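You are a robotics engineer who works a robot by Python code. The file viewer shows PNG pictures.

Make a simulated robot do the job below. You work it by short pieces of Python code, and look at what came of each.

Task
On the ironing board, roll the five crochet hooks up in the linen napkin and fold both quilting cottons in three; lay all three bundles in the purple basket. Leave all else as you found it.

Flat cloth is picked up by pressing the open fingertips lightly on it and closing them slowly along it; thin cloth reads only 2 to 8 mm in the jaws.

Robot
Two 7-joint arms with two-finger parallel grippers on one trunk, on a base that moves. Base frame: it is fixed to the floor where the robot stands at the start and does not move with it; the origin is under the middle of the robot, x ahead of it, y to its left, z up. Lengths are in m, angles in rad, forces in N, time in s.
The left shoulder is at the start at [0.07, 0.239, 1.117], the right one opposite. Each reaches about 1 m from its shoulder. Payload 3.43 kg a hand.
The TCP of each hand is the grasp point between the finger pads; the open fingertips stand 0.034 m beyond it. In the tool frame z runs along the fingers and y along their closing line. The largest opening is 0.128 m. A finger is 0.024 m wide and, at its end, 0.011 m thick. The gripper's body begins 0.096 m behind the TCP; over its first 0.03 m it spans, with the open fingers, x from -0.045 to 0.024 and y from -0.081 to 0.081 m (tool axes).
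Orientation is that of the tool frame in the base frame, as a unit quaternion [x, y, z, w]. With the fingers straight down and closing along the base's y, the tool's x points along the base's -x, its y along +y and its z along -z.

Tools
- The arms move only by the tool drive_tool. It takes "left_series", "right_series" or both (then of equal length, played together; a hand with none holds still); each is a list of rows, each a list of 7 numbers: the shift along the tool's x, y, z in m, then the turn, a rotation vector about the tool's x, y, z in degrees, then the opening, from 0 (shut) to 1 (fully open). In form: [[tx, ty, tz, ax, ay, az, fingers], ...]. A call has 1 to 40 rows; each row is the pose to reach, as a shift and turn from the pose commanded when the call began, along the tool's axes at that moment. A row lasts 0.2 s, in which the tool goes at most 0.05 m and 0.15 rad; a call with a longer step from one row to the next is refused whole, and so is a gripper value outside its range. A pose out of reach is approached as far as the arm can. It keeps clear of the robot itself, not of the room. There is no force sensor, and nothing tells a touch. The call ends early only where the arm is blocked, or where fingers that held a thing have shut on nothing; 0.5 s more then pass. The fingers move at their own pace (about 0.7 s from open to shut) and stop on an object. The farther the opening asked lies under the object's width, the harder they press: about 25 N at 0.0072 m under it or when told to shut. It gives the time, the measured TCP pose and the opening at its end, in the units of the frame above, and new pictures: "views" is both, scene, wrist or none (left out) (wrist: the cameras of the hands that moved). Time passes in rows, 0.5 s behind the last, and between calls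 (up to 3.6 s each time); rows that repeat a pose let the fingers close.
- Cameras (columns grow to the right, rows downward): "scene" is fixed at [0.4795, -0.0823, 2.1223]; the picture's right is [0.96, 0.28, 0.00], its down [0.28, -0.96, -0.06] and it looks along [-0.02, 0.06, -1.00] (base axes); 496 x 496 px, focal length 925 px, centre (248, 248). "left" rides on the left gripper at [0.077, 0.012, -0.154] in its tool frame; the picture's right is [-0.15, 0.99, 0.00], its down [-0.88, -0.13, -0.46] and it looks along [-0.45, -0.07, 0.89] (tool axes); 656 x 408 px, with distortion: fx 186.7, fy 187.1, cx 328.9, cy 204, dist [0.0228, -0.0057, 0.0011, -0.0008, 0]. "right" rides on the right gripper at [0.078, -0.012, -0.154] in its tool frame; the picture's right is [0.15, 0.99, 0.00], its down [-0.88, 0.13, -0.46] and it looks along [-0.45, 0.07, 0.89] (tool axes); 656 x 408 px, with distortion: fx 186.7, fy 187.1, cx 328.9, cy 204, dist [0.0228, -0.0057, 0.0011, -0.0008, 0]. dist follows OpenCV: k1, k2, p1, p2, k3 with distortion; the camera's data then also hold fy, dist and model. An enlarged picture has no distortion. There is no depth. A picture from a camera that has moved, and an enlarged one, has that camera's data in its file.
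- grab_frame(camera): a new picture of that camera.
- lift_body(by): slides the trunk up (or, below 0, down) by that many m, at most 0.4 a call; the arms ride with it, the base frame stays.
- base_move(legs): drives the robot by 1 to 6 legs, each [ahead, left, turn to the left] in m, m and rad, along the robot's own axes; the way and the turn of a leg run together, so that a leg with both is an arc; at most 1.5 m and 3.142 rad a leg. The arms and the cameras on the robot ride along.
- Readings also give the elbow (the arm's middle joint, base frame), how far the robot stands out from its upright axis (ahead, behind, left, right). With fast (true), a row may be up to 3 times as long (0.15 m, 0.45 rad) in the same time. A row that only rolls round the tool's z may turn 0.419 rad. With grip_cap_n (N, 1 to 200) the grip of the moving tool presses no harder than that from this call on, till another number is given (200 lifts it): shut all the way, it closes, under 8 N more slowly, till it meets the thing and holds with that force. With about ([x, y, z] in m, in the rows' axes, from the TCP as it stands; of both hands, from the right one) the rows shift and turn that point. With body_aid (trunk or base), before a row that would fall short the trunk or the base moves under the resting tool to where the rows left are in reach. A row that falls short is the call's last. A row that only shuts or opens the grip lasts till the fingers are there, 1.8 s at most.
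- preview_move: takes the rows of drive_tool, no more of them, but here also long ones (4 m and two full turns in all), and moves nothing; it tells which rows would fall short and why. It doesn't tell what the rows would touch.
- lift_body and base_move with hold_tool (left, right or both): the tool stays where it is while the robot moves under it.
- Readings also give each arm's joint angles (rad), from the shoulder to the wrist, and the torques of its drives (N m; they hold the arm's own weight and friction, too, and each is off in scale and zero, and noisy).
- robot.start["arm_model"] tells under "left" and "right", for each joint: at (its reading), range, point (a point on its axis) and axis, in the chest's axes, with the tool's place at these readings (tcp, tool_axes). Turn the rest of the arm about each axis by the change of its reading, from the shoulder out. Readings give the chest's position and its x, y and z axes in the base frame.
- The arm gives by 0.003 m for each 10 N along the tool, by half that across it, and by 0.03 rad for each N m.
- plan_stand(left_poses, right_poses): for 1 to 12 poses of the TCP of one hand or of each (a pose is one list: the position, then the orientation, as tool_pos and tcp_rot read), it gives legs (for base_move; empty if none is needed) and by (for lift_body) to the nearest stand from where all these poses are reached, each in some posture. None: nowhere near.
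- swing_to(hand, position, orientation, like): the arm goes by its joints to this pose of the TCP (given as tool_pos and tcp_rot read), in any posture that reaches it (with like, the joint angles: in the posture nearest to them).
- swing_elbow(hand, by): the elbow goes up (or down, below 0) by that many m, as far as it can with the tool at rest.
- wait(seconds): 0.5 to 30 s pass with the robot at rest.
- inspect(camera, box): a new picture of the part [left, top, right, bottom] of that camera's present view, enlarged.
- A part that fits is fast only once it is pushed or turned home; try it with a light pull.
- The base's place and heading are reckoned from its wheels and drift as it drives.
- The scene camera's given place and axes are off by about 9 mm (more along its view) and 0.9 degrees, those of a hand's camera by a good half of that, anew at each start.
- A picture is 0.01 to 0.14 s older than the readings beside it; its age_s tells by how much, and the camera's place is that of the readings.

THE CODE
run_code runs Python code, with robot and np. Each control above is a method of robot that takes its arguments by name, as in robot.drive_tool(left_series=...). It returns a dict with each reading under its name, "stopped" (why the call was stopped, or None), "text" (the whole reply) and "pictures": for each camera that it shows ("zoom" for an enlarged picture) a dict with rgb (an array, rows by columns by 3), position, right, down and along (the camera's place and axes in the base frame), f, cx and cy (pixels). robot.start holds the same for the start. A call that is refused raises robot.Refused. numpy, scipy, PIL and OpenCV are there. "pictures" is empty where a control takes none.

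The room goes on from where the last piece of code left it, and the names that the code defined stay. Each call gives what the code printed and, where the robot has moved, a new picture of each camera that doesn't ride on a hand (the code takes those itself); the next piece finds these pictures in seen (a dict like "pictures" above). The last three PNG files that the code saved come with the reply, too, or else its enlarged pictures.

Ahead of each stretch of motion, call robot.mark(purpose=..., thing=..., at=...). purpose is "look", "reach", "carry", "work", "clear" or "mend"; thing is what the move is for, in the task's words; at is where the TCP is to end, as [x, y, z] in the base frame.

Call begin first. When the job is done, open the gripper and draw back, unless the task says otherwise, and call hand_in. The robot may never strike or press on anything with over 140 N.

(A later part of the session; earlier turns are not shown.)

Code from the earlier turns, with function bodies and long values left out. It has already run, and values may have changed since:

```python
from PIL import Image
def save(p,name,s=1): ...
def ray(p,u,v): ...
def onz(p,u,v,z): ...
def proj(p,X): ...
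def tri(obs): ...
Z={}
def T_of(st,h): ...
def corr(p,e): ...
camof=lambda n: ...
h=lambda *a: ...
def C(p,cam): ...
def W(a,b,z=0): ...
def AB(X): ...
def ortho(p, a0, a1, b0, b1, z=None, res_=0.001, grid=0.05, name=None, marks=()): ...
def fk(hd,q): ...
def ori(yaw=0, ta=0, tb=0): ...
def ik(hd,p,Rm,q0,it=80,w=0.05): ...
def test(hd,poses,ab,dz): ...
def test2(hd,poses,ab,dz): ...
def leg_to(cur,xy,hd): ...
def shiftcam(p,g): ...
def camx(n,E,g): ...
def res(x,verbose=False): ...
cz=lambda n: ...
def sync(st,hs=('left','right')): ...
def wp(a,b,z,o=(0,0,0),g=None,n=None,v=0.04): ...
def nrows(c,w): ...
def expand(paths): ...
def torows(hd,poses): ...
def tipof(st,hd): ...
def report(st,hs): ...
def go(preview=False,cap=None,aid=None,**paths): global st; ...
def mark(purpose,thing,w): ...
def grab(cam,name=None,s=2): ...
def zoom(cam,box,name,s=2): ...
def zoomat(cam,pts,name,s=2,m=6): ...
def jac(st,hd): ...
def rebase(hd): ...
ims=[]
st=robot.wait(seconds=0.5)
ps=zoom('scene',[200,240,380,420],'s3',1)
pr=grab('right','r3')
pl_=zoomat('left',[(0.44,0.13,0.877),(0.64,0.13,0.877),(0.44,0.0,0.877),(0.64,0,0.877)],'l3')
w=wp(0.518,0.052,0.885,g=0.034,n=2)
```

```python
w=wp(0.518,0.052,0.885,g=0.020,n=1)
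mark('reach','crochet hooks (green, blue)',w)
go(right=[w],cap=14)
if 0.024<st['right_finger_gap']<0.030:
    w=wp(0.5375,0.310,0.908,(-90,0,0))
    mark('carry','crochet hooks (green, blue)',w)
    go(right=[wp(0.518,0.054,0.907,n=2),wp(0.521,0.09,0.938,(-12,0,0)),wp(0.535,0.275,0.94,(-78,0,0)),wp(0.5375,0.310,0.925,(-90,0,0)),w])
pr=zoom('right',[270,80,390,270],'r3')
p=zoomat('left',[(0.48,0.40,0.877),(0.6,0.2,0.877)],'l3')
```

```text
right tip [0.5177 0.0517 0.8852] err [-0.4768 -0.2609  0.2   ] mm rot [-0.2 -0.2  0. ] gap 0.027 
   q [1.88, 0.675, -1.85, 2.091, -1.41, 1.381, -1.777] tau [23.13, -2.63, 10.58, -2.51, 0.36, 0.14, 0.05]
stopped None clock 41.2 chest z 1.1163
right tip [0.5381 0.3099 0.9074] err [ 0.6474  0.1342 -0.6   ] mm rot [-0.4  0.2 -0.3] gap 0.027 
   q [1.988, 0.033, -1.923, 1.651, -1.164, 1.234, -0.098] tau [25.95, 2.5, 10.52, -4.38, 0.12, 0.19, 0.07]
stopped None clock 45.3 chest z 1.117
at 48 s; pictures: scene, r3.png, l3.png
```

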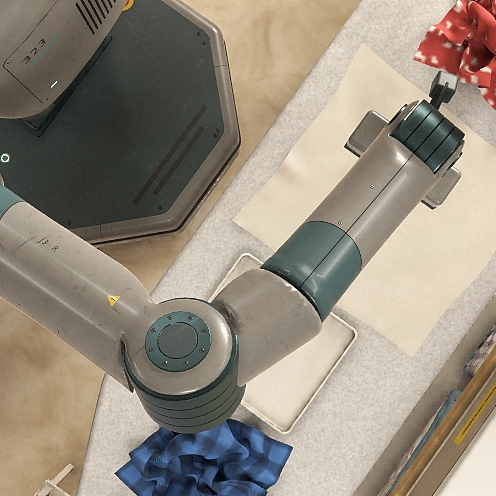

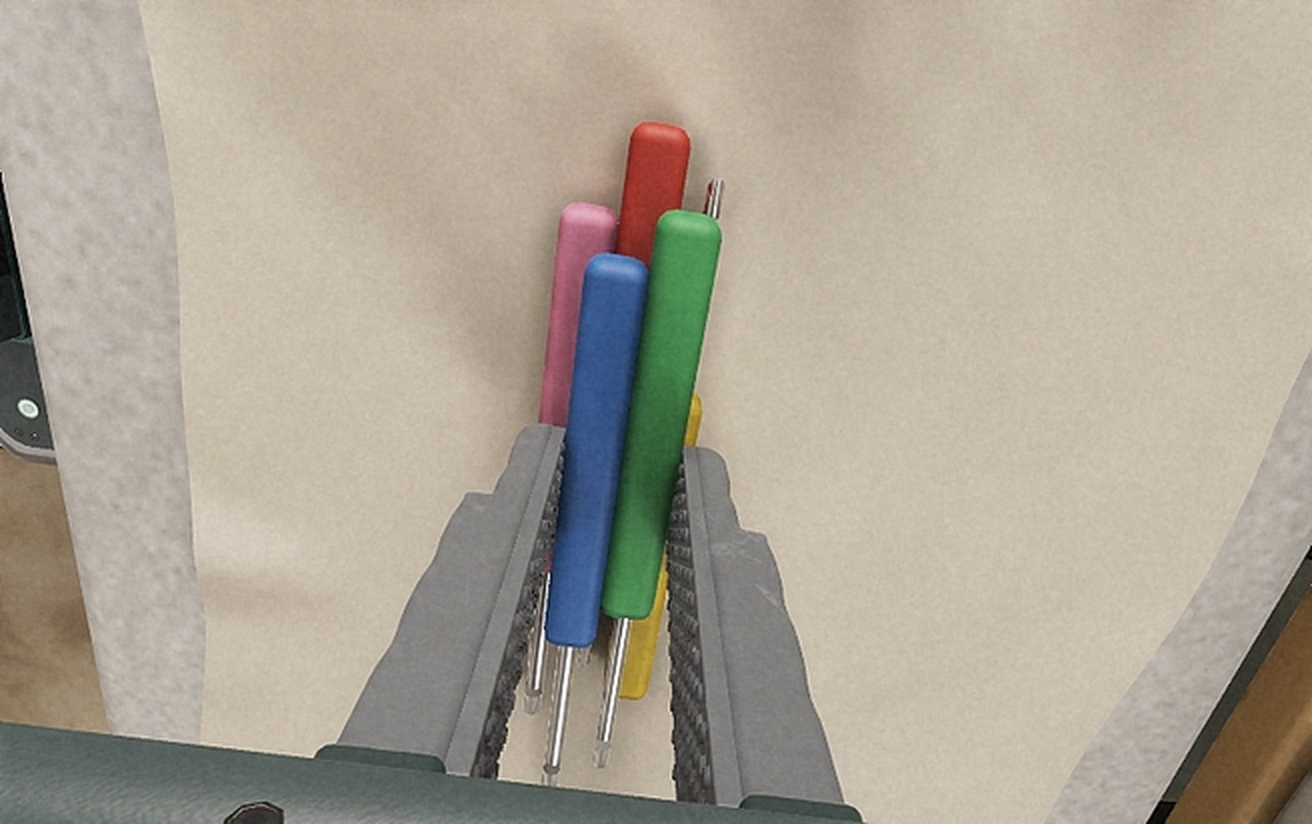

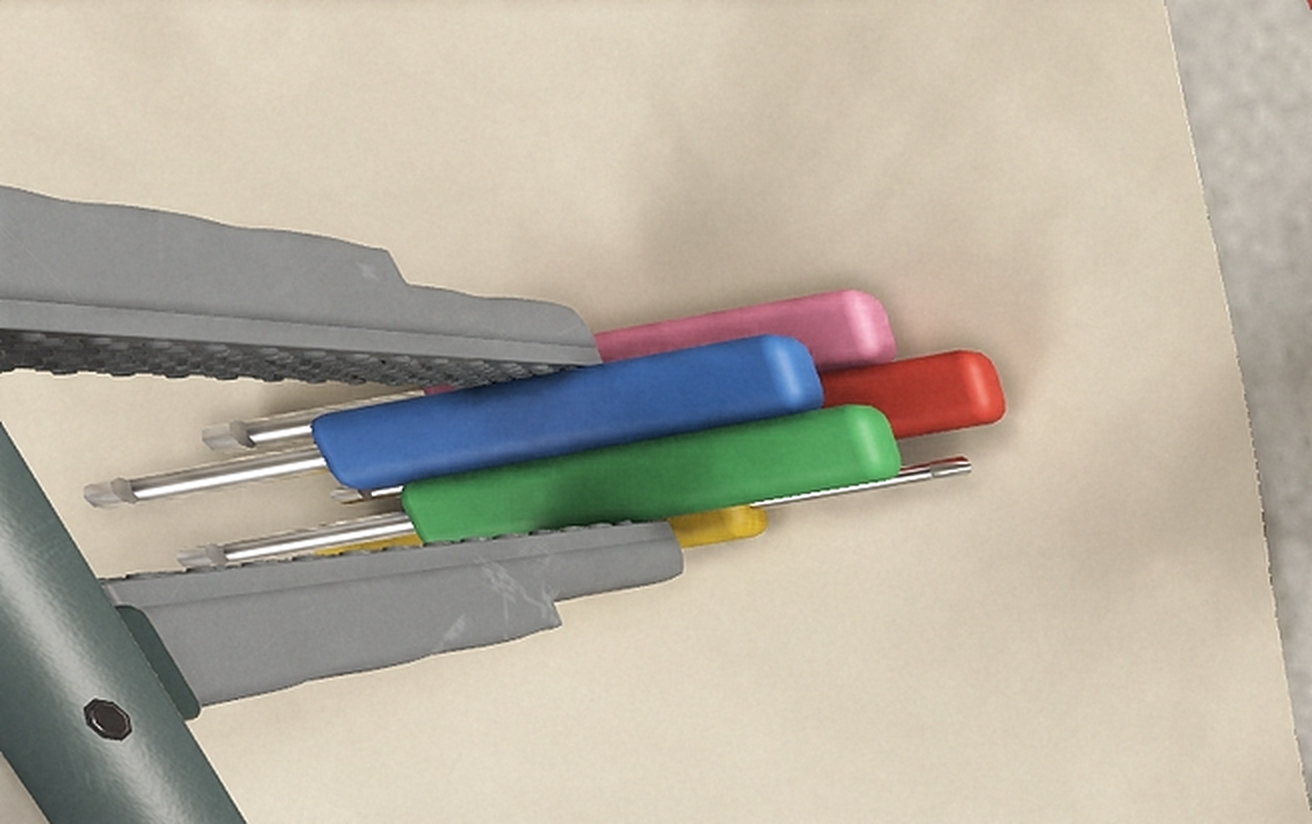

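```python
X,e=tri([(pr,*h(718,181)),(p,*h(970,465))]);print('yellow tip',AB(X),e)
X,e=tri([(pr,*h(532,712)),(p,*h(202,436))]);print('pink tip',AB(X),e)
X,e=tri([(pr,*h(600,766)),(p,*h(178,558))]);print('green tip',AB(X),e)
X,e=tri([(pr,*h(566,646)),(p,*h(322,464))]);print('blue j',AB(X),e)
```

```text
yellow tip [0.5534 0.379  0.8813] [0.0004, 0.0004]
pink tip [0.5224 0.214  0.8835] [0.0001, 0.0001]
green tip [0.5459 0.2158 0.9064] [0.0001, 0.0001]
blue j [0.5323 0.2529 0.9007] [0.0013, 0.0013]
at 48 s; pictures: none, as the robot has not moved
```

```python
o=(-90,0,0)
w=wp(0.5375,0.310,0.8988,o,n=2)
mark('carry','crochet hooks (green, blue)',w)
go(right=[w,wp(0.5375,0.310,0.8988,o,g=0.038,n=2),wp(0.5375,0.310,0.8988,o,n=1)])
tl=tipof(st,'left'); print(tl)
wr=wp(0.436,0.207,0.895,o,g=0.027); wl=wp(0.441,0.392,0.895,o,g=0.027)
mark('reach','linen napkin (near edge)',wr)
go(right=[wp(0.5375,0.310,0.93,o,n=2),wp(0.46,0.215,0.935,o,g=0.027),wr],
   left=[wp(tl[0]-0.02,tl[1],tl[2]-0.005,(-12,0,0),g=0.11),wp(0.465,0.405,0.94,(-82,0,0),g=0.035),wl])
pr=grab('right','r3'); pl_=grab('left','l3')
```

```text
right tip [0.5377 0.3104 0.8982] err [ 0.1571  0.5919 -0.6   ] mm rot [-0.3  0.1 -0.3] gap 0.0376 
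   q [1.976, 0.031, -1.932, 1.658, -1.178, 1.22, -0.089] tau [25.6, 2.64, 11.18, -5.15, 0.23, 0.41, 0.07]
stopped None clock 49.6 chest z 1.117
[0.6441 0.4923 1.0088]
right tip [0.4366 0.2075 0.8943] err [ 0.2995  0.6022 -0.7   ] mm rot [-0.3 -0.4 -0.2] gap 0.0286 
   q [2.075, 0.246, -1.972, 2.154, -1.283, 1.107, 0.169] tau [23.13, 0.77, 9.73, -4.28, 0.2, 0.22, 0.07]
left tip [0.4404 0.3935 0.8948] err [-0.5773  1.6052 -0.2   ] mm rot [-0.2  0.   0.3] gap 0.0271 
   q [1.723, 0.766, -1.588, 2.334, 1.705, -1.557, 0.003] tau [19.59, -2.45, 6.24, 0.64, 0.21, -0.03, 0.11]
stopped None clock 53.9 chest z 1.1169
at 54 s; pictures: scene, r3.png, l3.png
```

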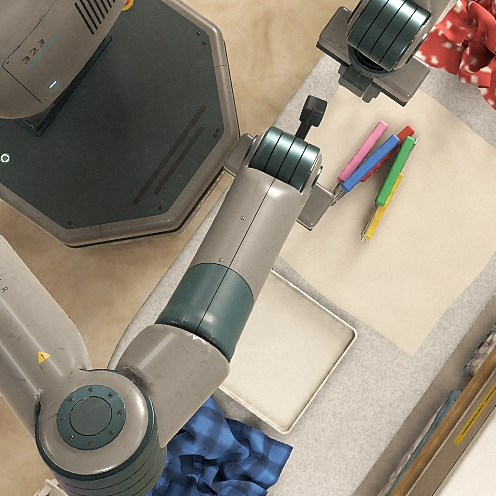

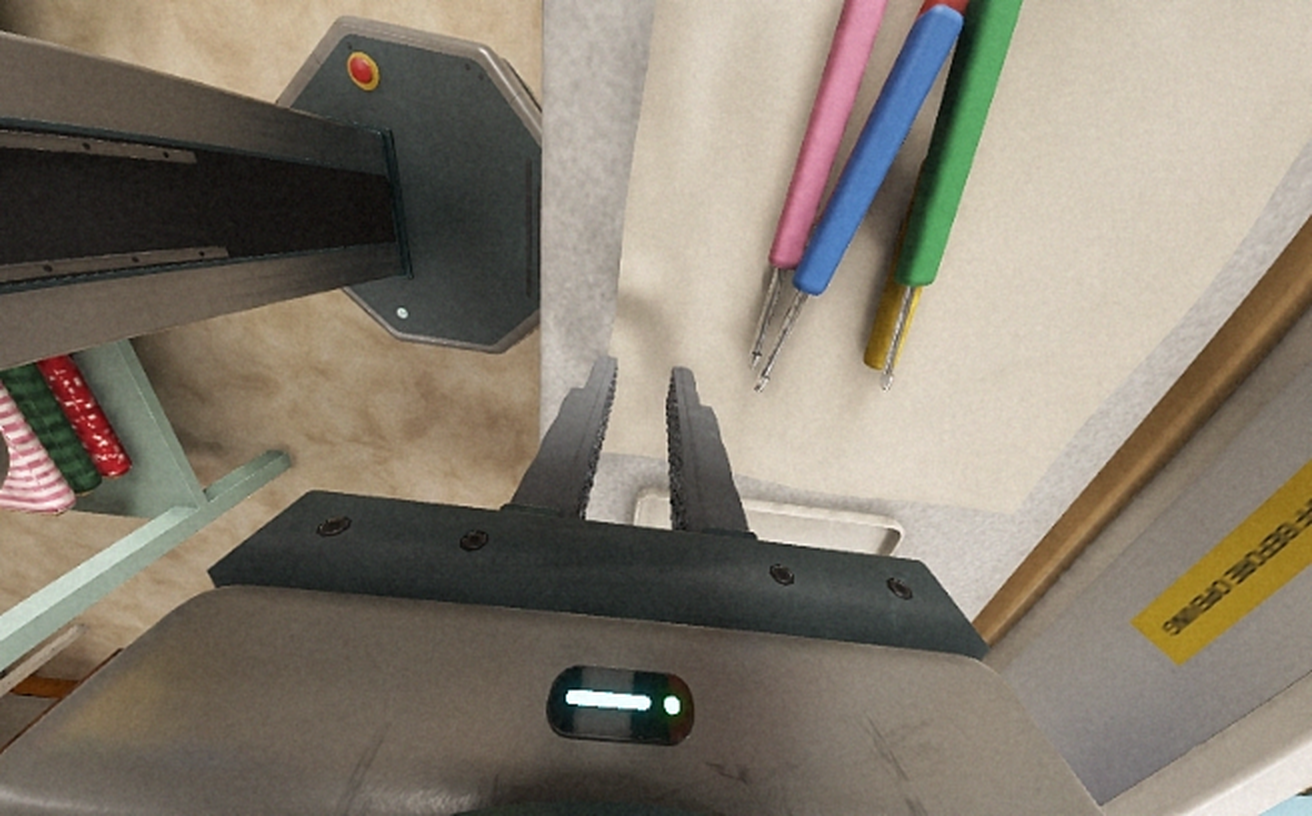

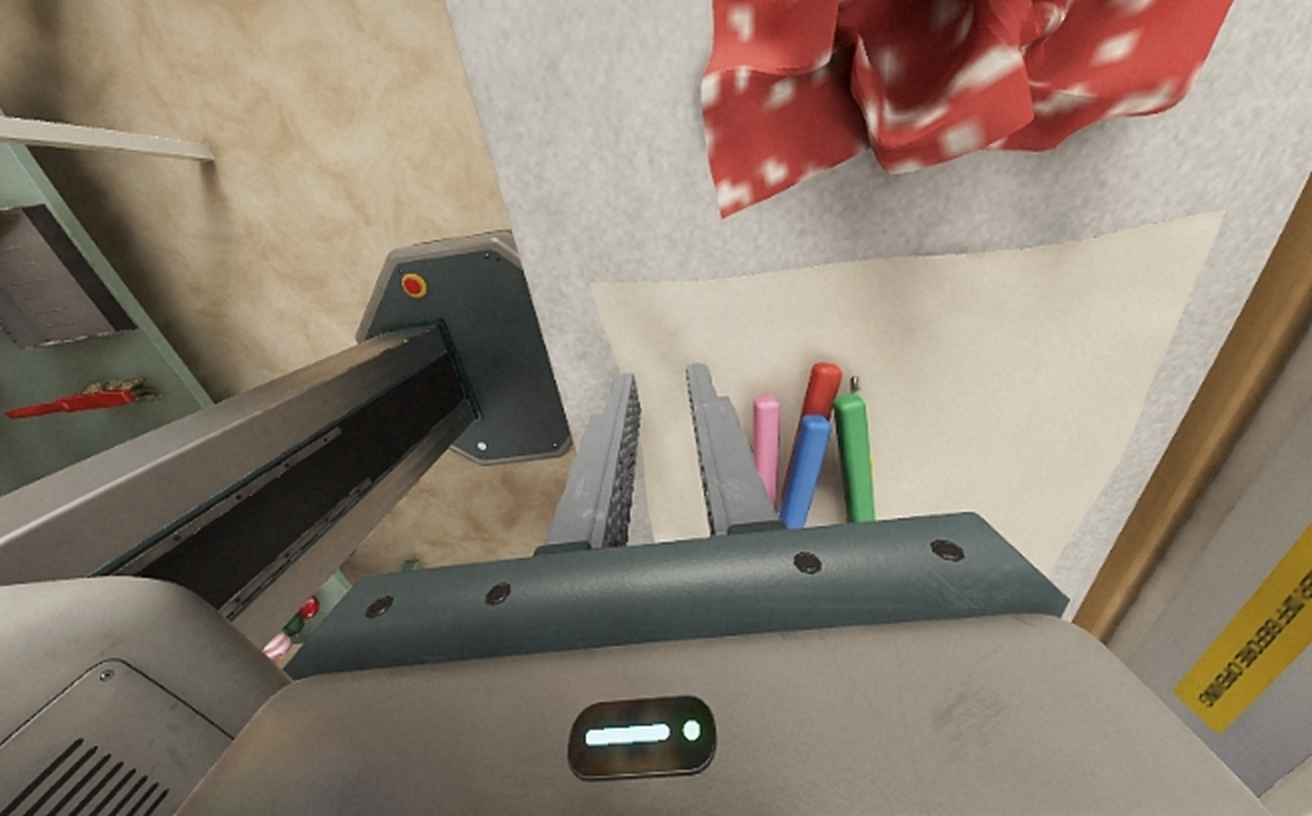

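```python
def hookview(name):
    ps=zoom('scene',[300,90,470,260],'s3',1); pr=zoom('right',[350,0,530,210],'r3'); 
    return np.hstack([np.array(ortho(q,0.44,0.62,0.19,0.43,z=0.89,res_=0.0004,grid=0.02)) for q in (ps,pr)])
a_=hookview('a')
st=robot.wait(seconds=1.0)
b_=hookview('b')
Image.fromarray(np.vstack([a_,b_])).save('o1.png')
```

```text
at 57 s; pictures: scene, s3.png, r3.png, o1.png
```

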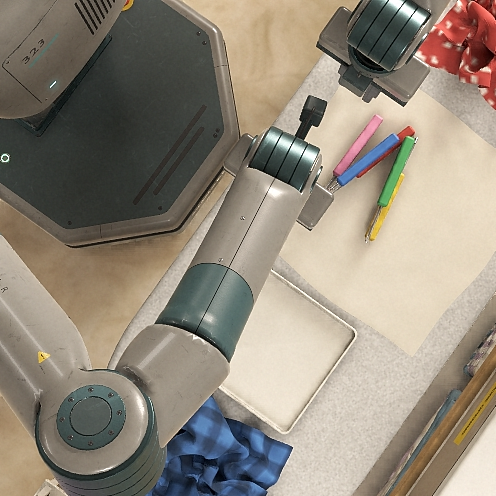

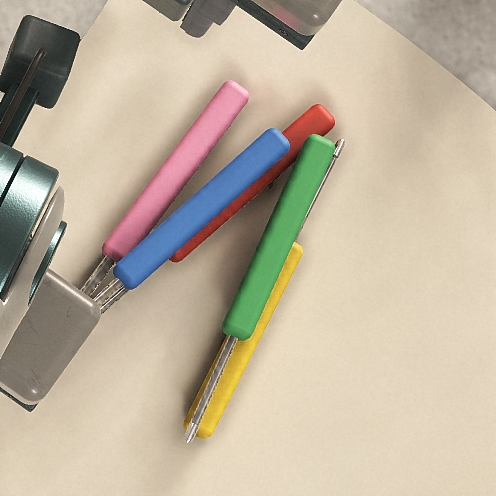

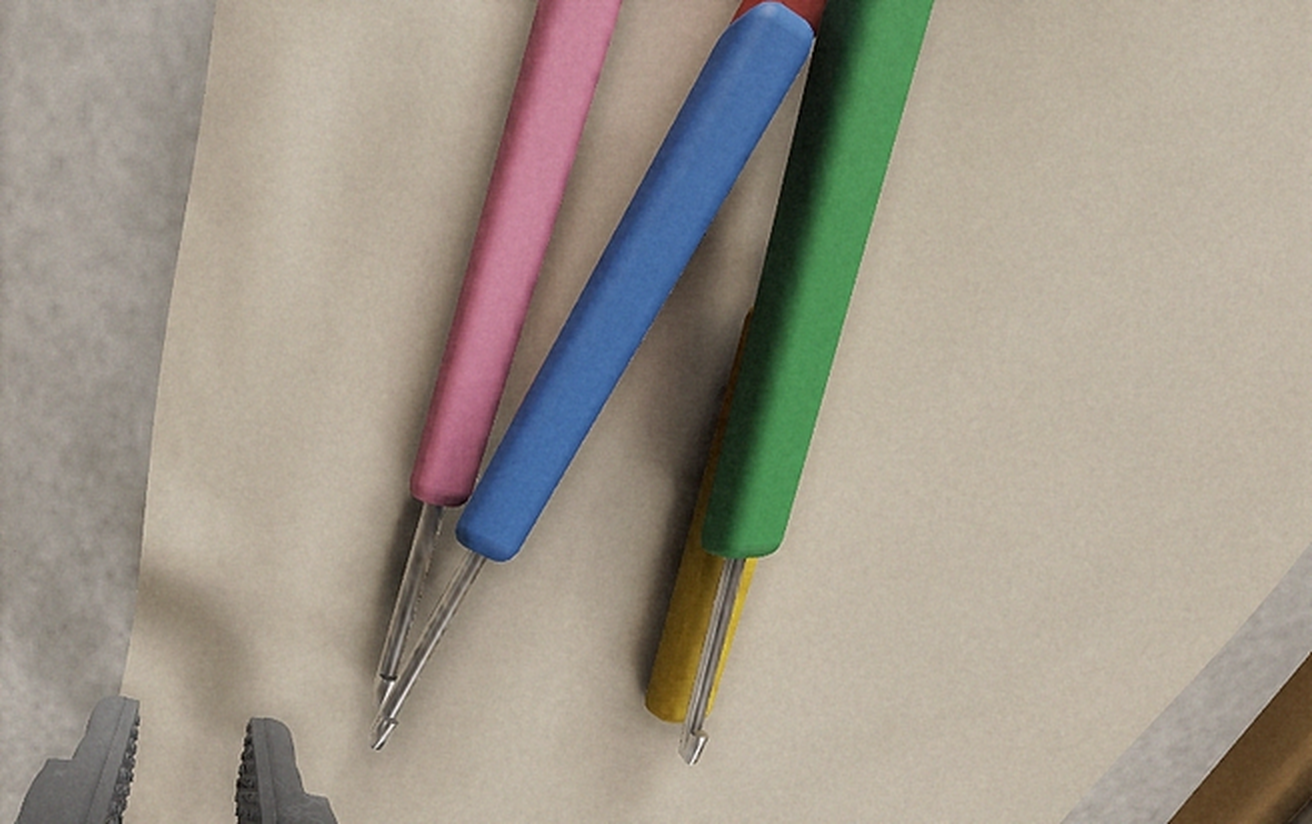

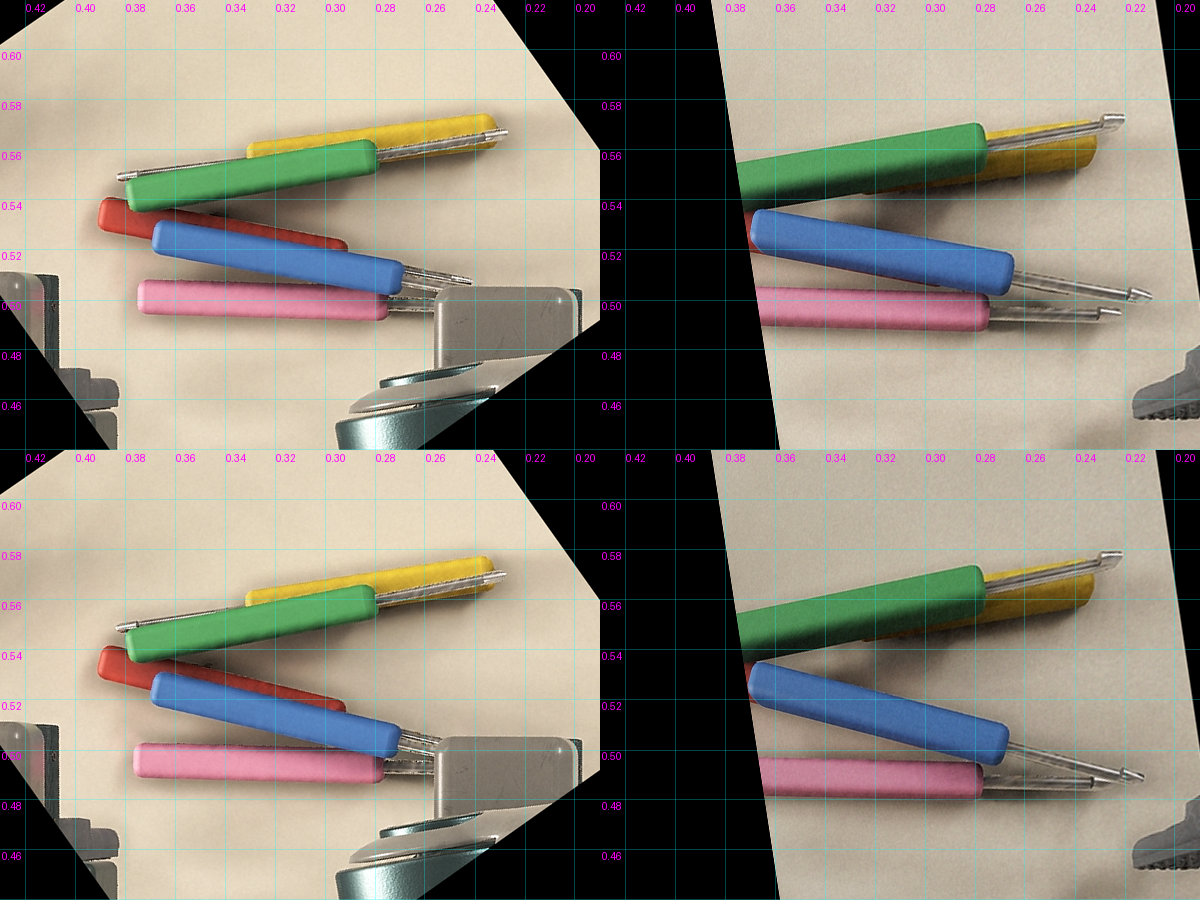

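```python
o=(-90,0,0)
def both(fn,**k): return go(left=fn('left'),right=fn('right'),**k)
PB={'right':(0.436,0.207),'left':(0.441,0.392)}
mark('work','linen napkin (near edge)',wp(0.449,0.207,0.895,o))
both(lambda hd:[wp(*PB[hd],0.885,o,n=1),wp(*PB[hd],0.880,o,n=2)],cap=15)
both(lambda hd:[wp(PB[hd][0]+0.011,PB[hd][1],0.880,o,g=0.005,n=5),wp(PB[hd][0]+0.012,PB[hd][1],0.880,o,g=0.0,n=1),wp(PB[hd][0]+0.012,PB[hd][1],0.880,o,n=1),wp(PB[hd][0]+0.014,PB[hd][1],0.897,o,n=2)])
pr=zoom('right',[260,60,480,240],'r3'); pl_=zoom('left',[260,120,480,270],'l3')
```

```text
left tip [0.4403 0.3935 0.8807] err [-0.6711  1.5703  0.7   ] mm rot [-0.2  0.   0.3] gap 0.027 
   q [1.695, 0.766, -1.604, 2.337, 1.669, -1.546, 0.007] tau [18.02, -2.17, 5.19, 1.35, 0.27, 0.08, 0.14]
right tip [0.4364 0.2081 0.8808] err [0.0904 1.1646 0.8   ] mm rot [-0.3 -0.4 -0.2] gap 0.0284 
   q [2.053, 0.237, -1.988, 2.157, -1.318, 1.091, 0.188] tau [21.86, 1.13, 8.58, -3.18, 0.27, 0.15, 0.13]
stopped None clock 58.3 chest z 1.117
left tip [0.454  0.394  0.8974] err [-0.8589  2.0126  0.4   ] mm rot [0.  0.2 0.2] gap 0.0 
   q [1.717, 0.761, -1.581, 2.288, 1.71, -1.569, -0.037] tau [20.57, -2.38, 5.97, 0.18, 0.22, -0.06, 0.05]
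right tip [0.4501 0.2075 0.8958] err [ 0.0636  0.5998 -1.2   ] mm rot [-0.2  0.  -0.1] gap 0.0 
   q [2.059, 0.257, -1.965, 2.112, -1.271, 1.127, 0.122] tau [24.11, 1.29, 10.13, -4.26, 0.3, 0.4, 0.03]
stopped None clock 61.2 chest z 1.1168
at 61 s; pictures: scene, r3.png, l3.png
```

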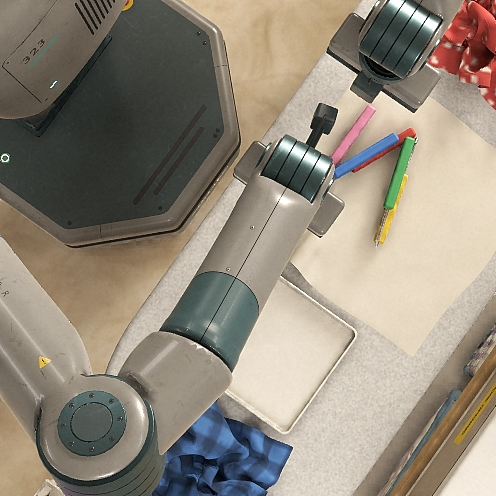

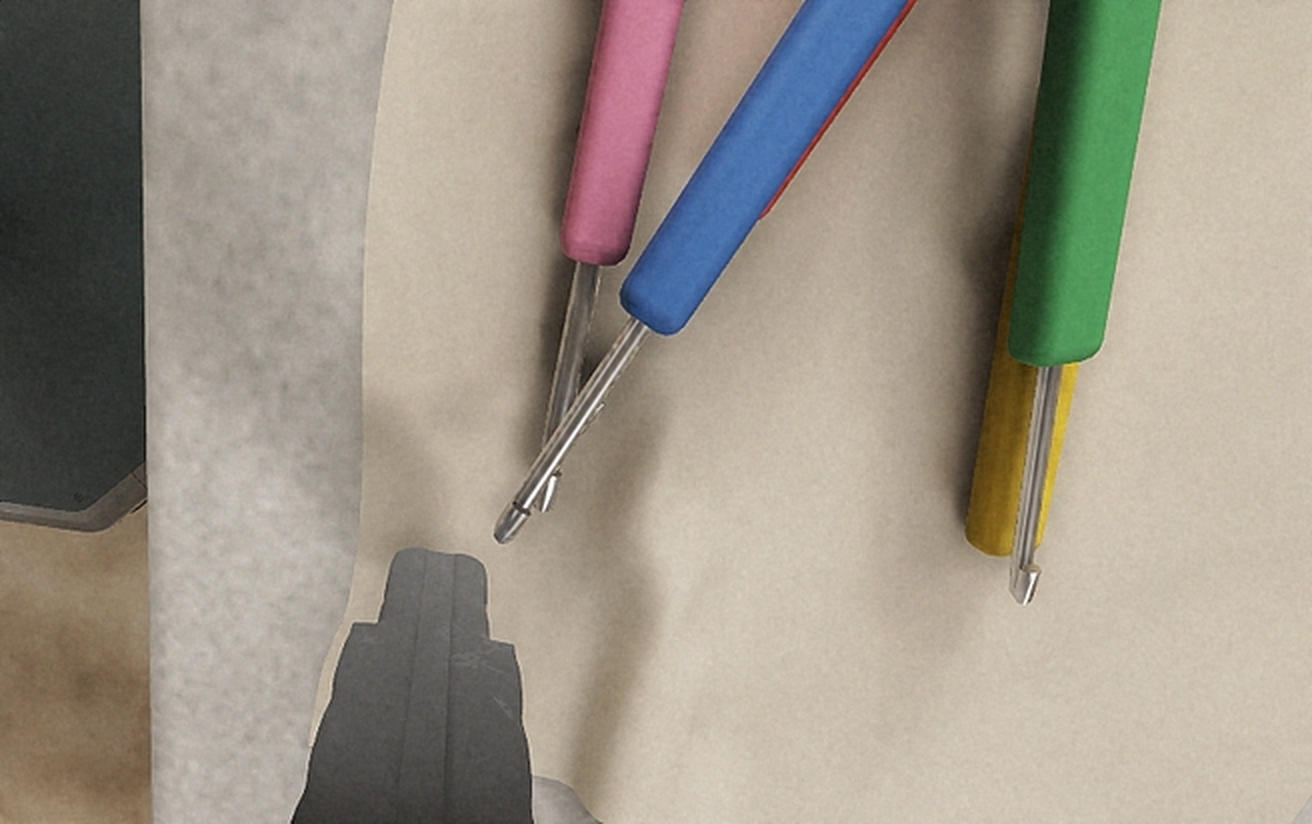

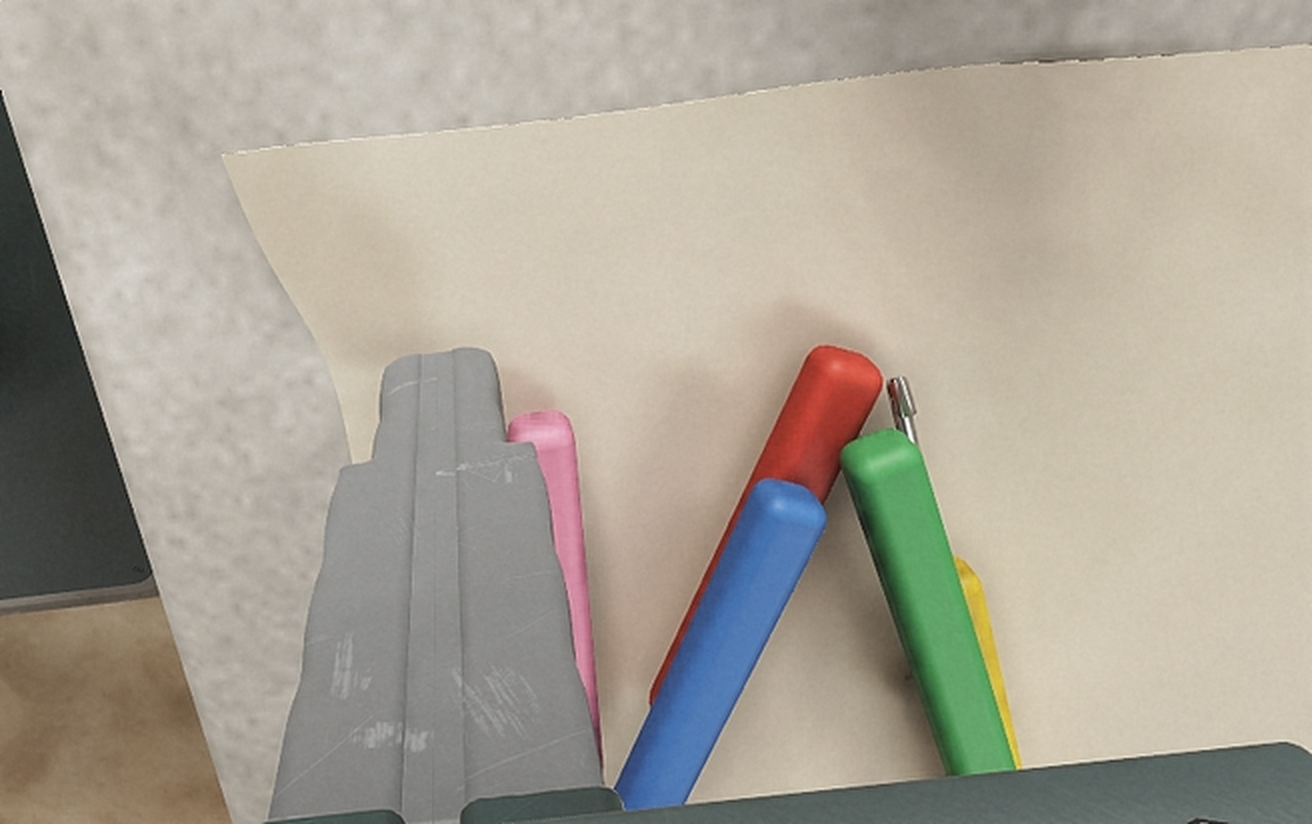

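```python
ps=zoom('scene',[260,70,470,280],'s3',2); pr=grab('right','r3'); pl_=grab('left','l3')
Image.fromarray(np.hstack([np.array(ortho(q,0.39,0.62,0.13,0.46,z=0.885,res_=0.0005,grid=0.02)) for q in (ps,pr)])).save('o1.png')
```

```text
at 61 s; pictures: r3.png, l3.png, o1.png
```

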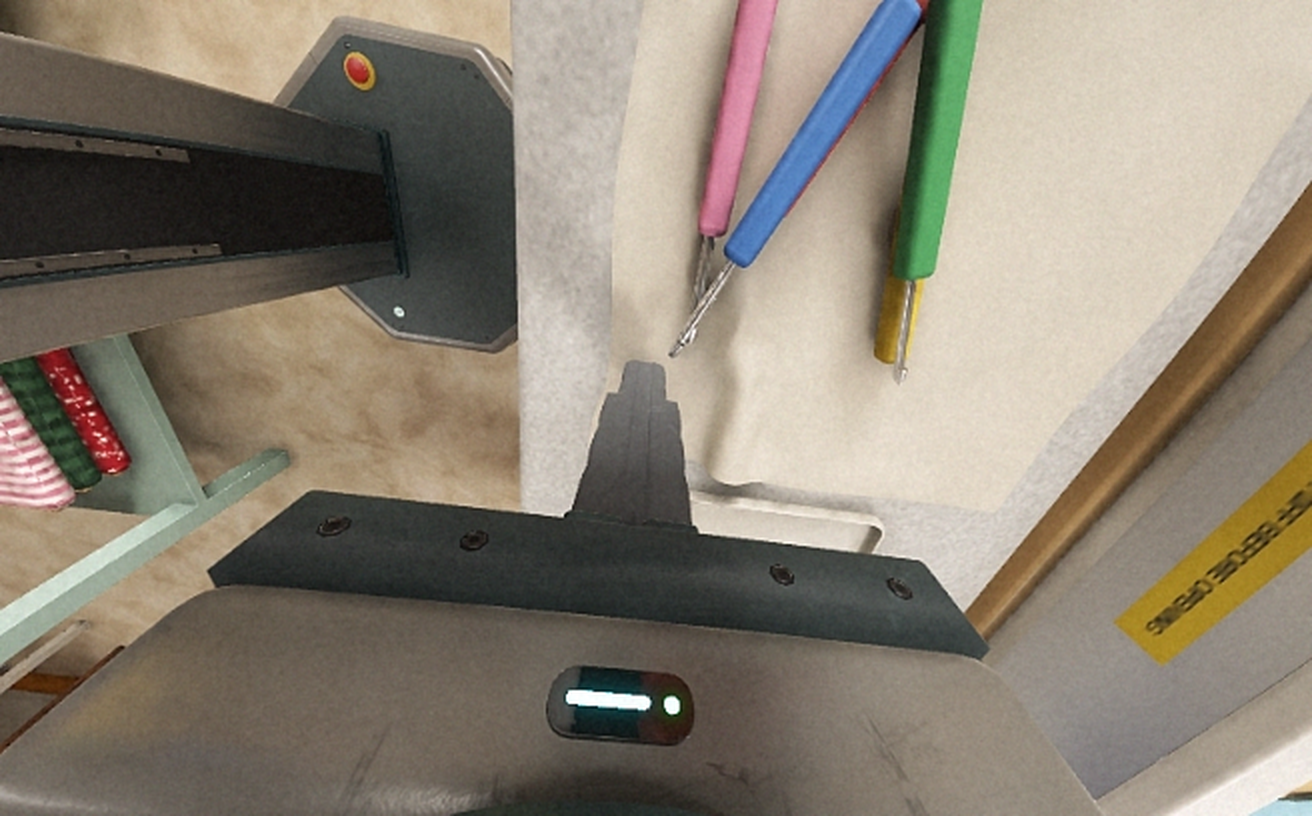

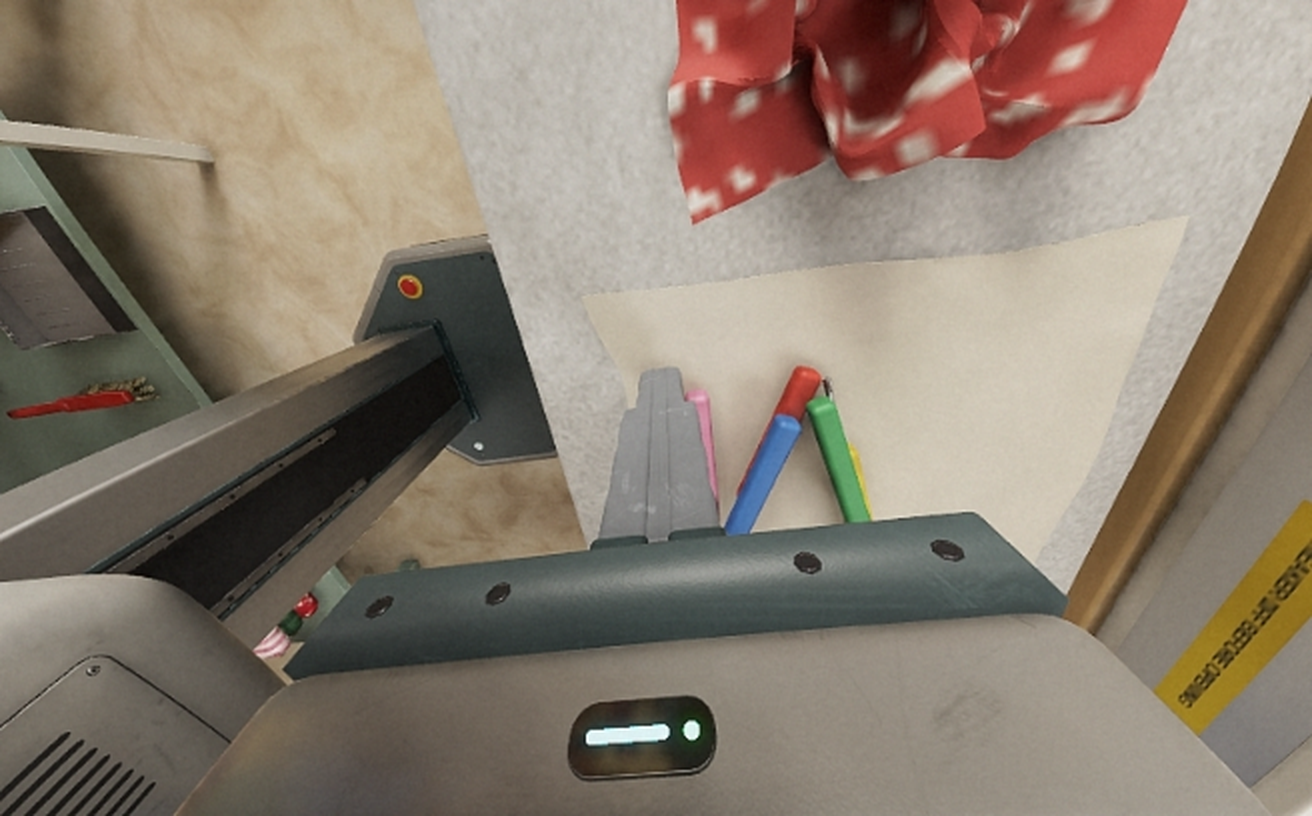

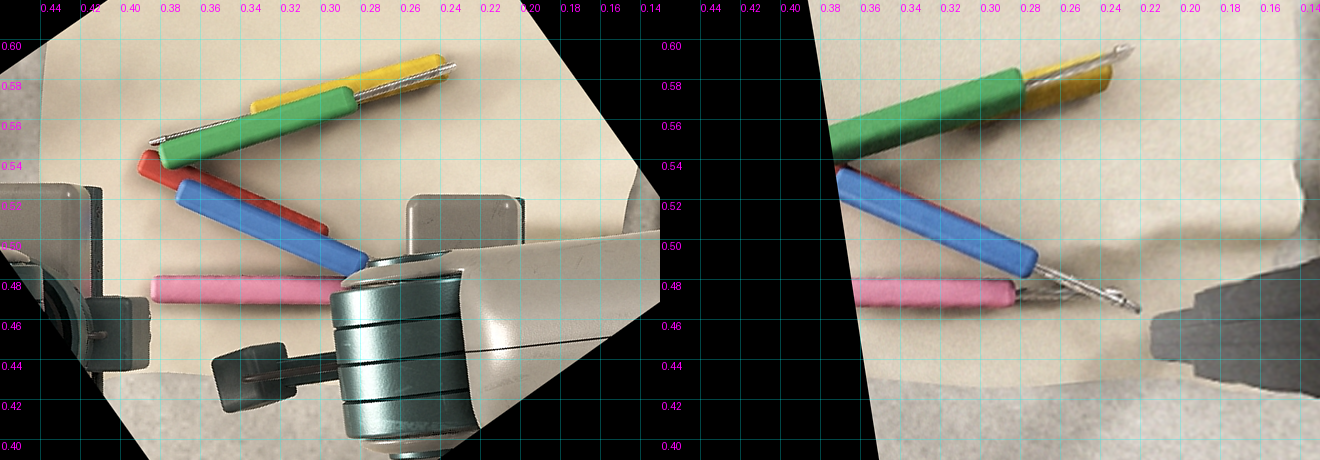

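```python
rebase('left'); 
wl=wp(0.541,0.316,0.8845,(-90,0,0),g=0.034,n=2)
mark('mend','crochet hooks',wl)
Lp=[wp(0.468,0.388,0.925,(-90,5,0),g=0.06,n=2),wp(0.507,0.325,0.932,(-90,15,0),g=0.128,n=3),wp(0.507,0.316,0.904,(-90,15,0),n=2),wp(0.527,0.316,0.904,(-90,15,0),n=1),wp(0.531,0.316,0.8845,(-90,0,0),n=2),wp(0.540,0.316,0.8845,(-90,0,0),g=0.050,n=7),wl]
Rp=[wp(0.44,0.18,0.925,(-75,0,0),g=0.02),wp(0.43,0.16,0.935,(-52,0,0),g=0.05),wp(0.43,0.16,0.935,(-37,0,0),g=0.06),wp(0.43,0.162,0.935,(-30,0,0)),wp(0.432,0.168,0.93,(-15,0,0)),wp(0.436,0.19,0.905,(0,0,0)),wp(0.436,0.192,0.898,(0,0,0))]
go(left=Lp,right=Rp,cap=10)
pr=zoom('right',[240,100,480,260],'r3'); pl_=zoom('left',[240,70,440,270],'l3')
```

```text
left tip [0.541  0.3146 0.8846] err [-0.0663 -1.3088  0.1   ] mm rot [-0.2 -0.1 -0.2] gap 0.0802 
   q [1.679, 0.529, -1.6, 1.967, 1.66, -1.557, -0.134] tau [23.41, -1.27, 6.71, 0.33, 0.01, -0.08, 0.07]
right tip [0.4363 0.1919 0.8975] err [ 0.2336  0.0007 -0.5   ] mm rot [-0.2  0.  -0.1] gap 0.06 
   q [1.932, 0.333, -1.812, 2.176, -1.351, 1.29, -1.374] tau [23.65, -0.51, 10.61, -3.21, 0.26, 0.35, 0.1]
stopped None clock 65.7 chest z 1.1175
at 68 s; pictures: scene, r3.png, l3.png
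```

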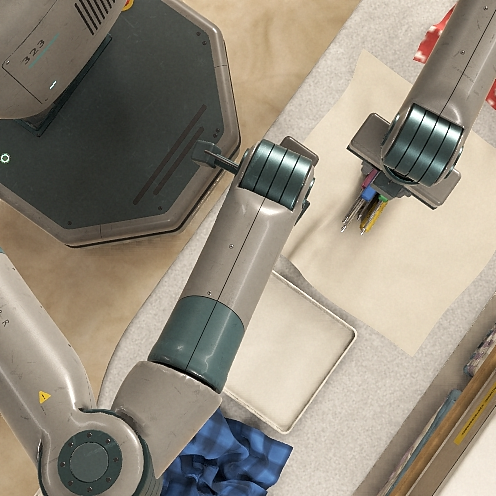

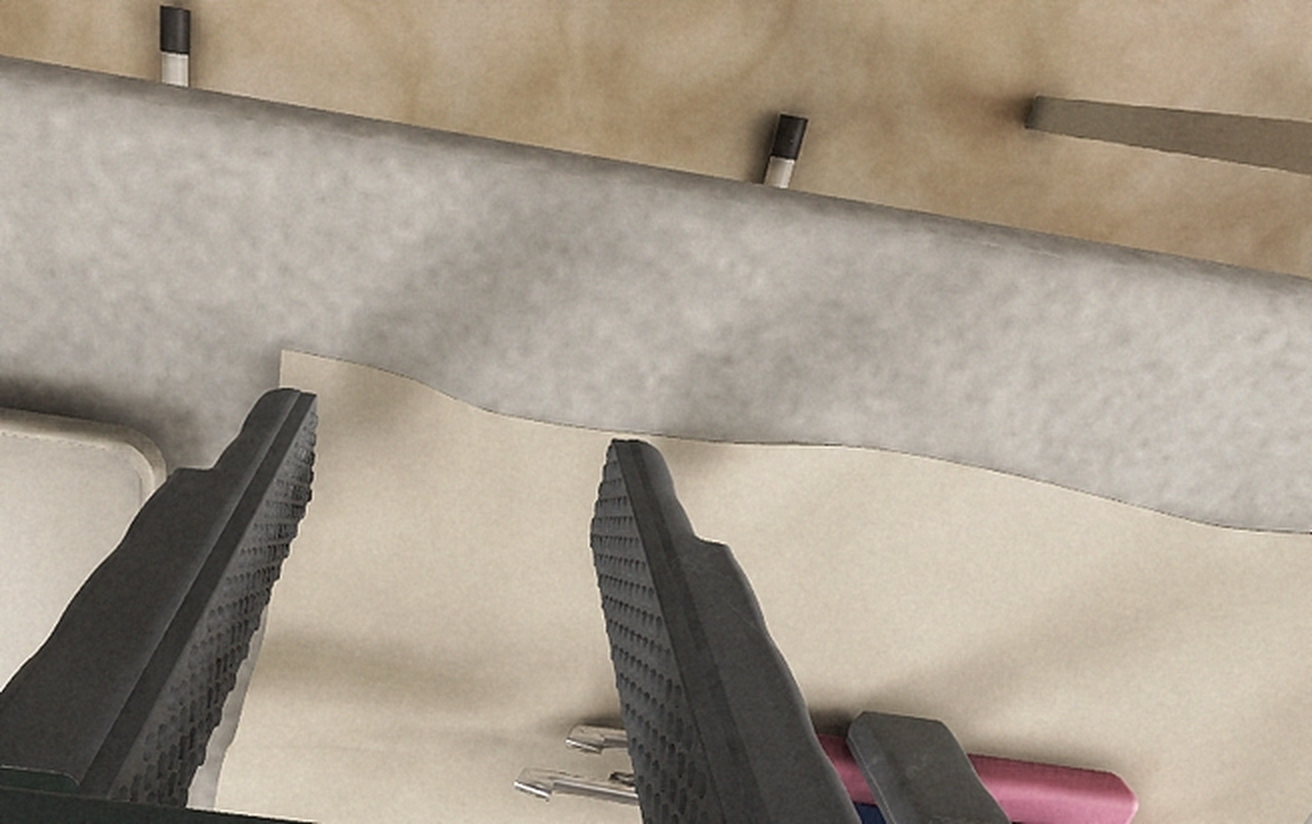

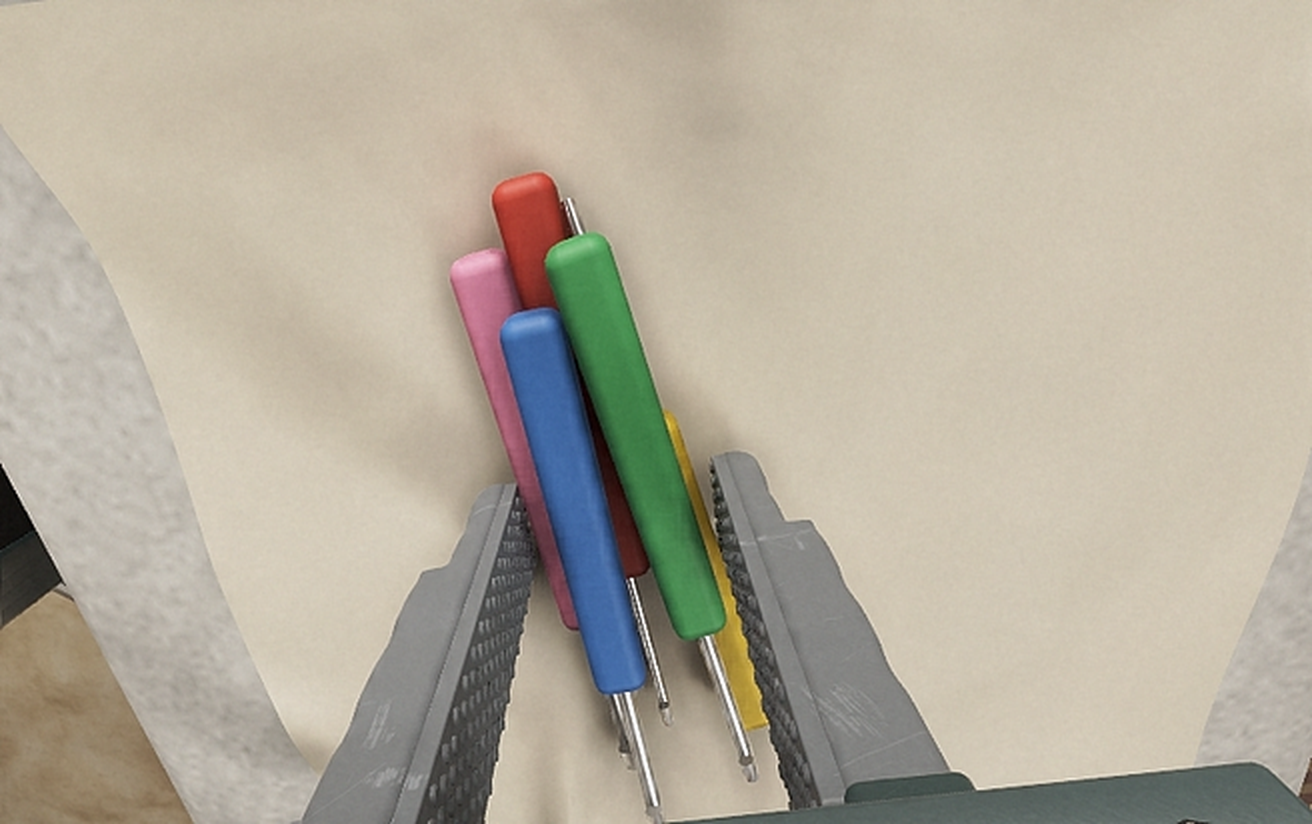

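```python
o=(0,0,0)
mark('work','linen napkin (near right corner)',wp(0.438,0.222,0.88,o))
go(right=[wp(0.438,0.192,0.884,o,n=1),wp(0.438,0.192,0.8785,o,n=2)],cap=200)
go(right=[wp(0.438,0.207,0.8785,o,g=0.030,n=5)])
pr=zoom('right',[240,120,420,240],'r2')
go(right=[wp(0.438,0.221,0.8785,o,g=0.0,n=5),wp(0.438,0.221,0.8785,o,n=1)])
print(st['left_finger_gap'])
pr=zoom('right',[240,120,420,240],'r3'); pl_=zoom('left',[240,70,440,270],'l3')
```

```text
right tip [0.4386 0.192  0.8807] err [0.5745 0.0178 2.2   ] mm rot [-0.  -0.1 -0.1] gap 0.0599 
   q [1.902, 0.33, -1.831, 2.175, -1.395, 1.278, -1.365] tau [21.56, -1.88, 8.7, -2.52, 0.37, -0.24, 0.12]
stopped None clock 69.6 chest z 1.1176
right tip [0.4383 0.2063 0.8807] err [ 0.2391 -0.5969  2.2   ] mm rot [-0.2 -0.1  0. ] gap 0.0304 
   q [1.897, 0.293, -1.822, 2.152, -1.391, 1.279, -1.353] tau [21.07, -0.78, 9.12, -3.67, 0.01, -0.3, 0.01]
stopped None clock 71.7 chest z 1.1175
right tip [0.4387 0.219  0.8807] err [ 0.6838 -1.7352  2.2   ] mm rot [-0.5  0.1 -0.1] gap 0.0022 
   q [1.894, 0.26, -1.815, 2.126, -1.386, 1.285, -1.342] tau [20.79, -2.08, 9.57, -3.52, 0.0, -0.78, 0.11]
stopped None clock 74.8 chest z 1.1175
0.0412
at 77 s; pictures: scene, r2.png, r3.png, l3.png
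```

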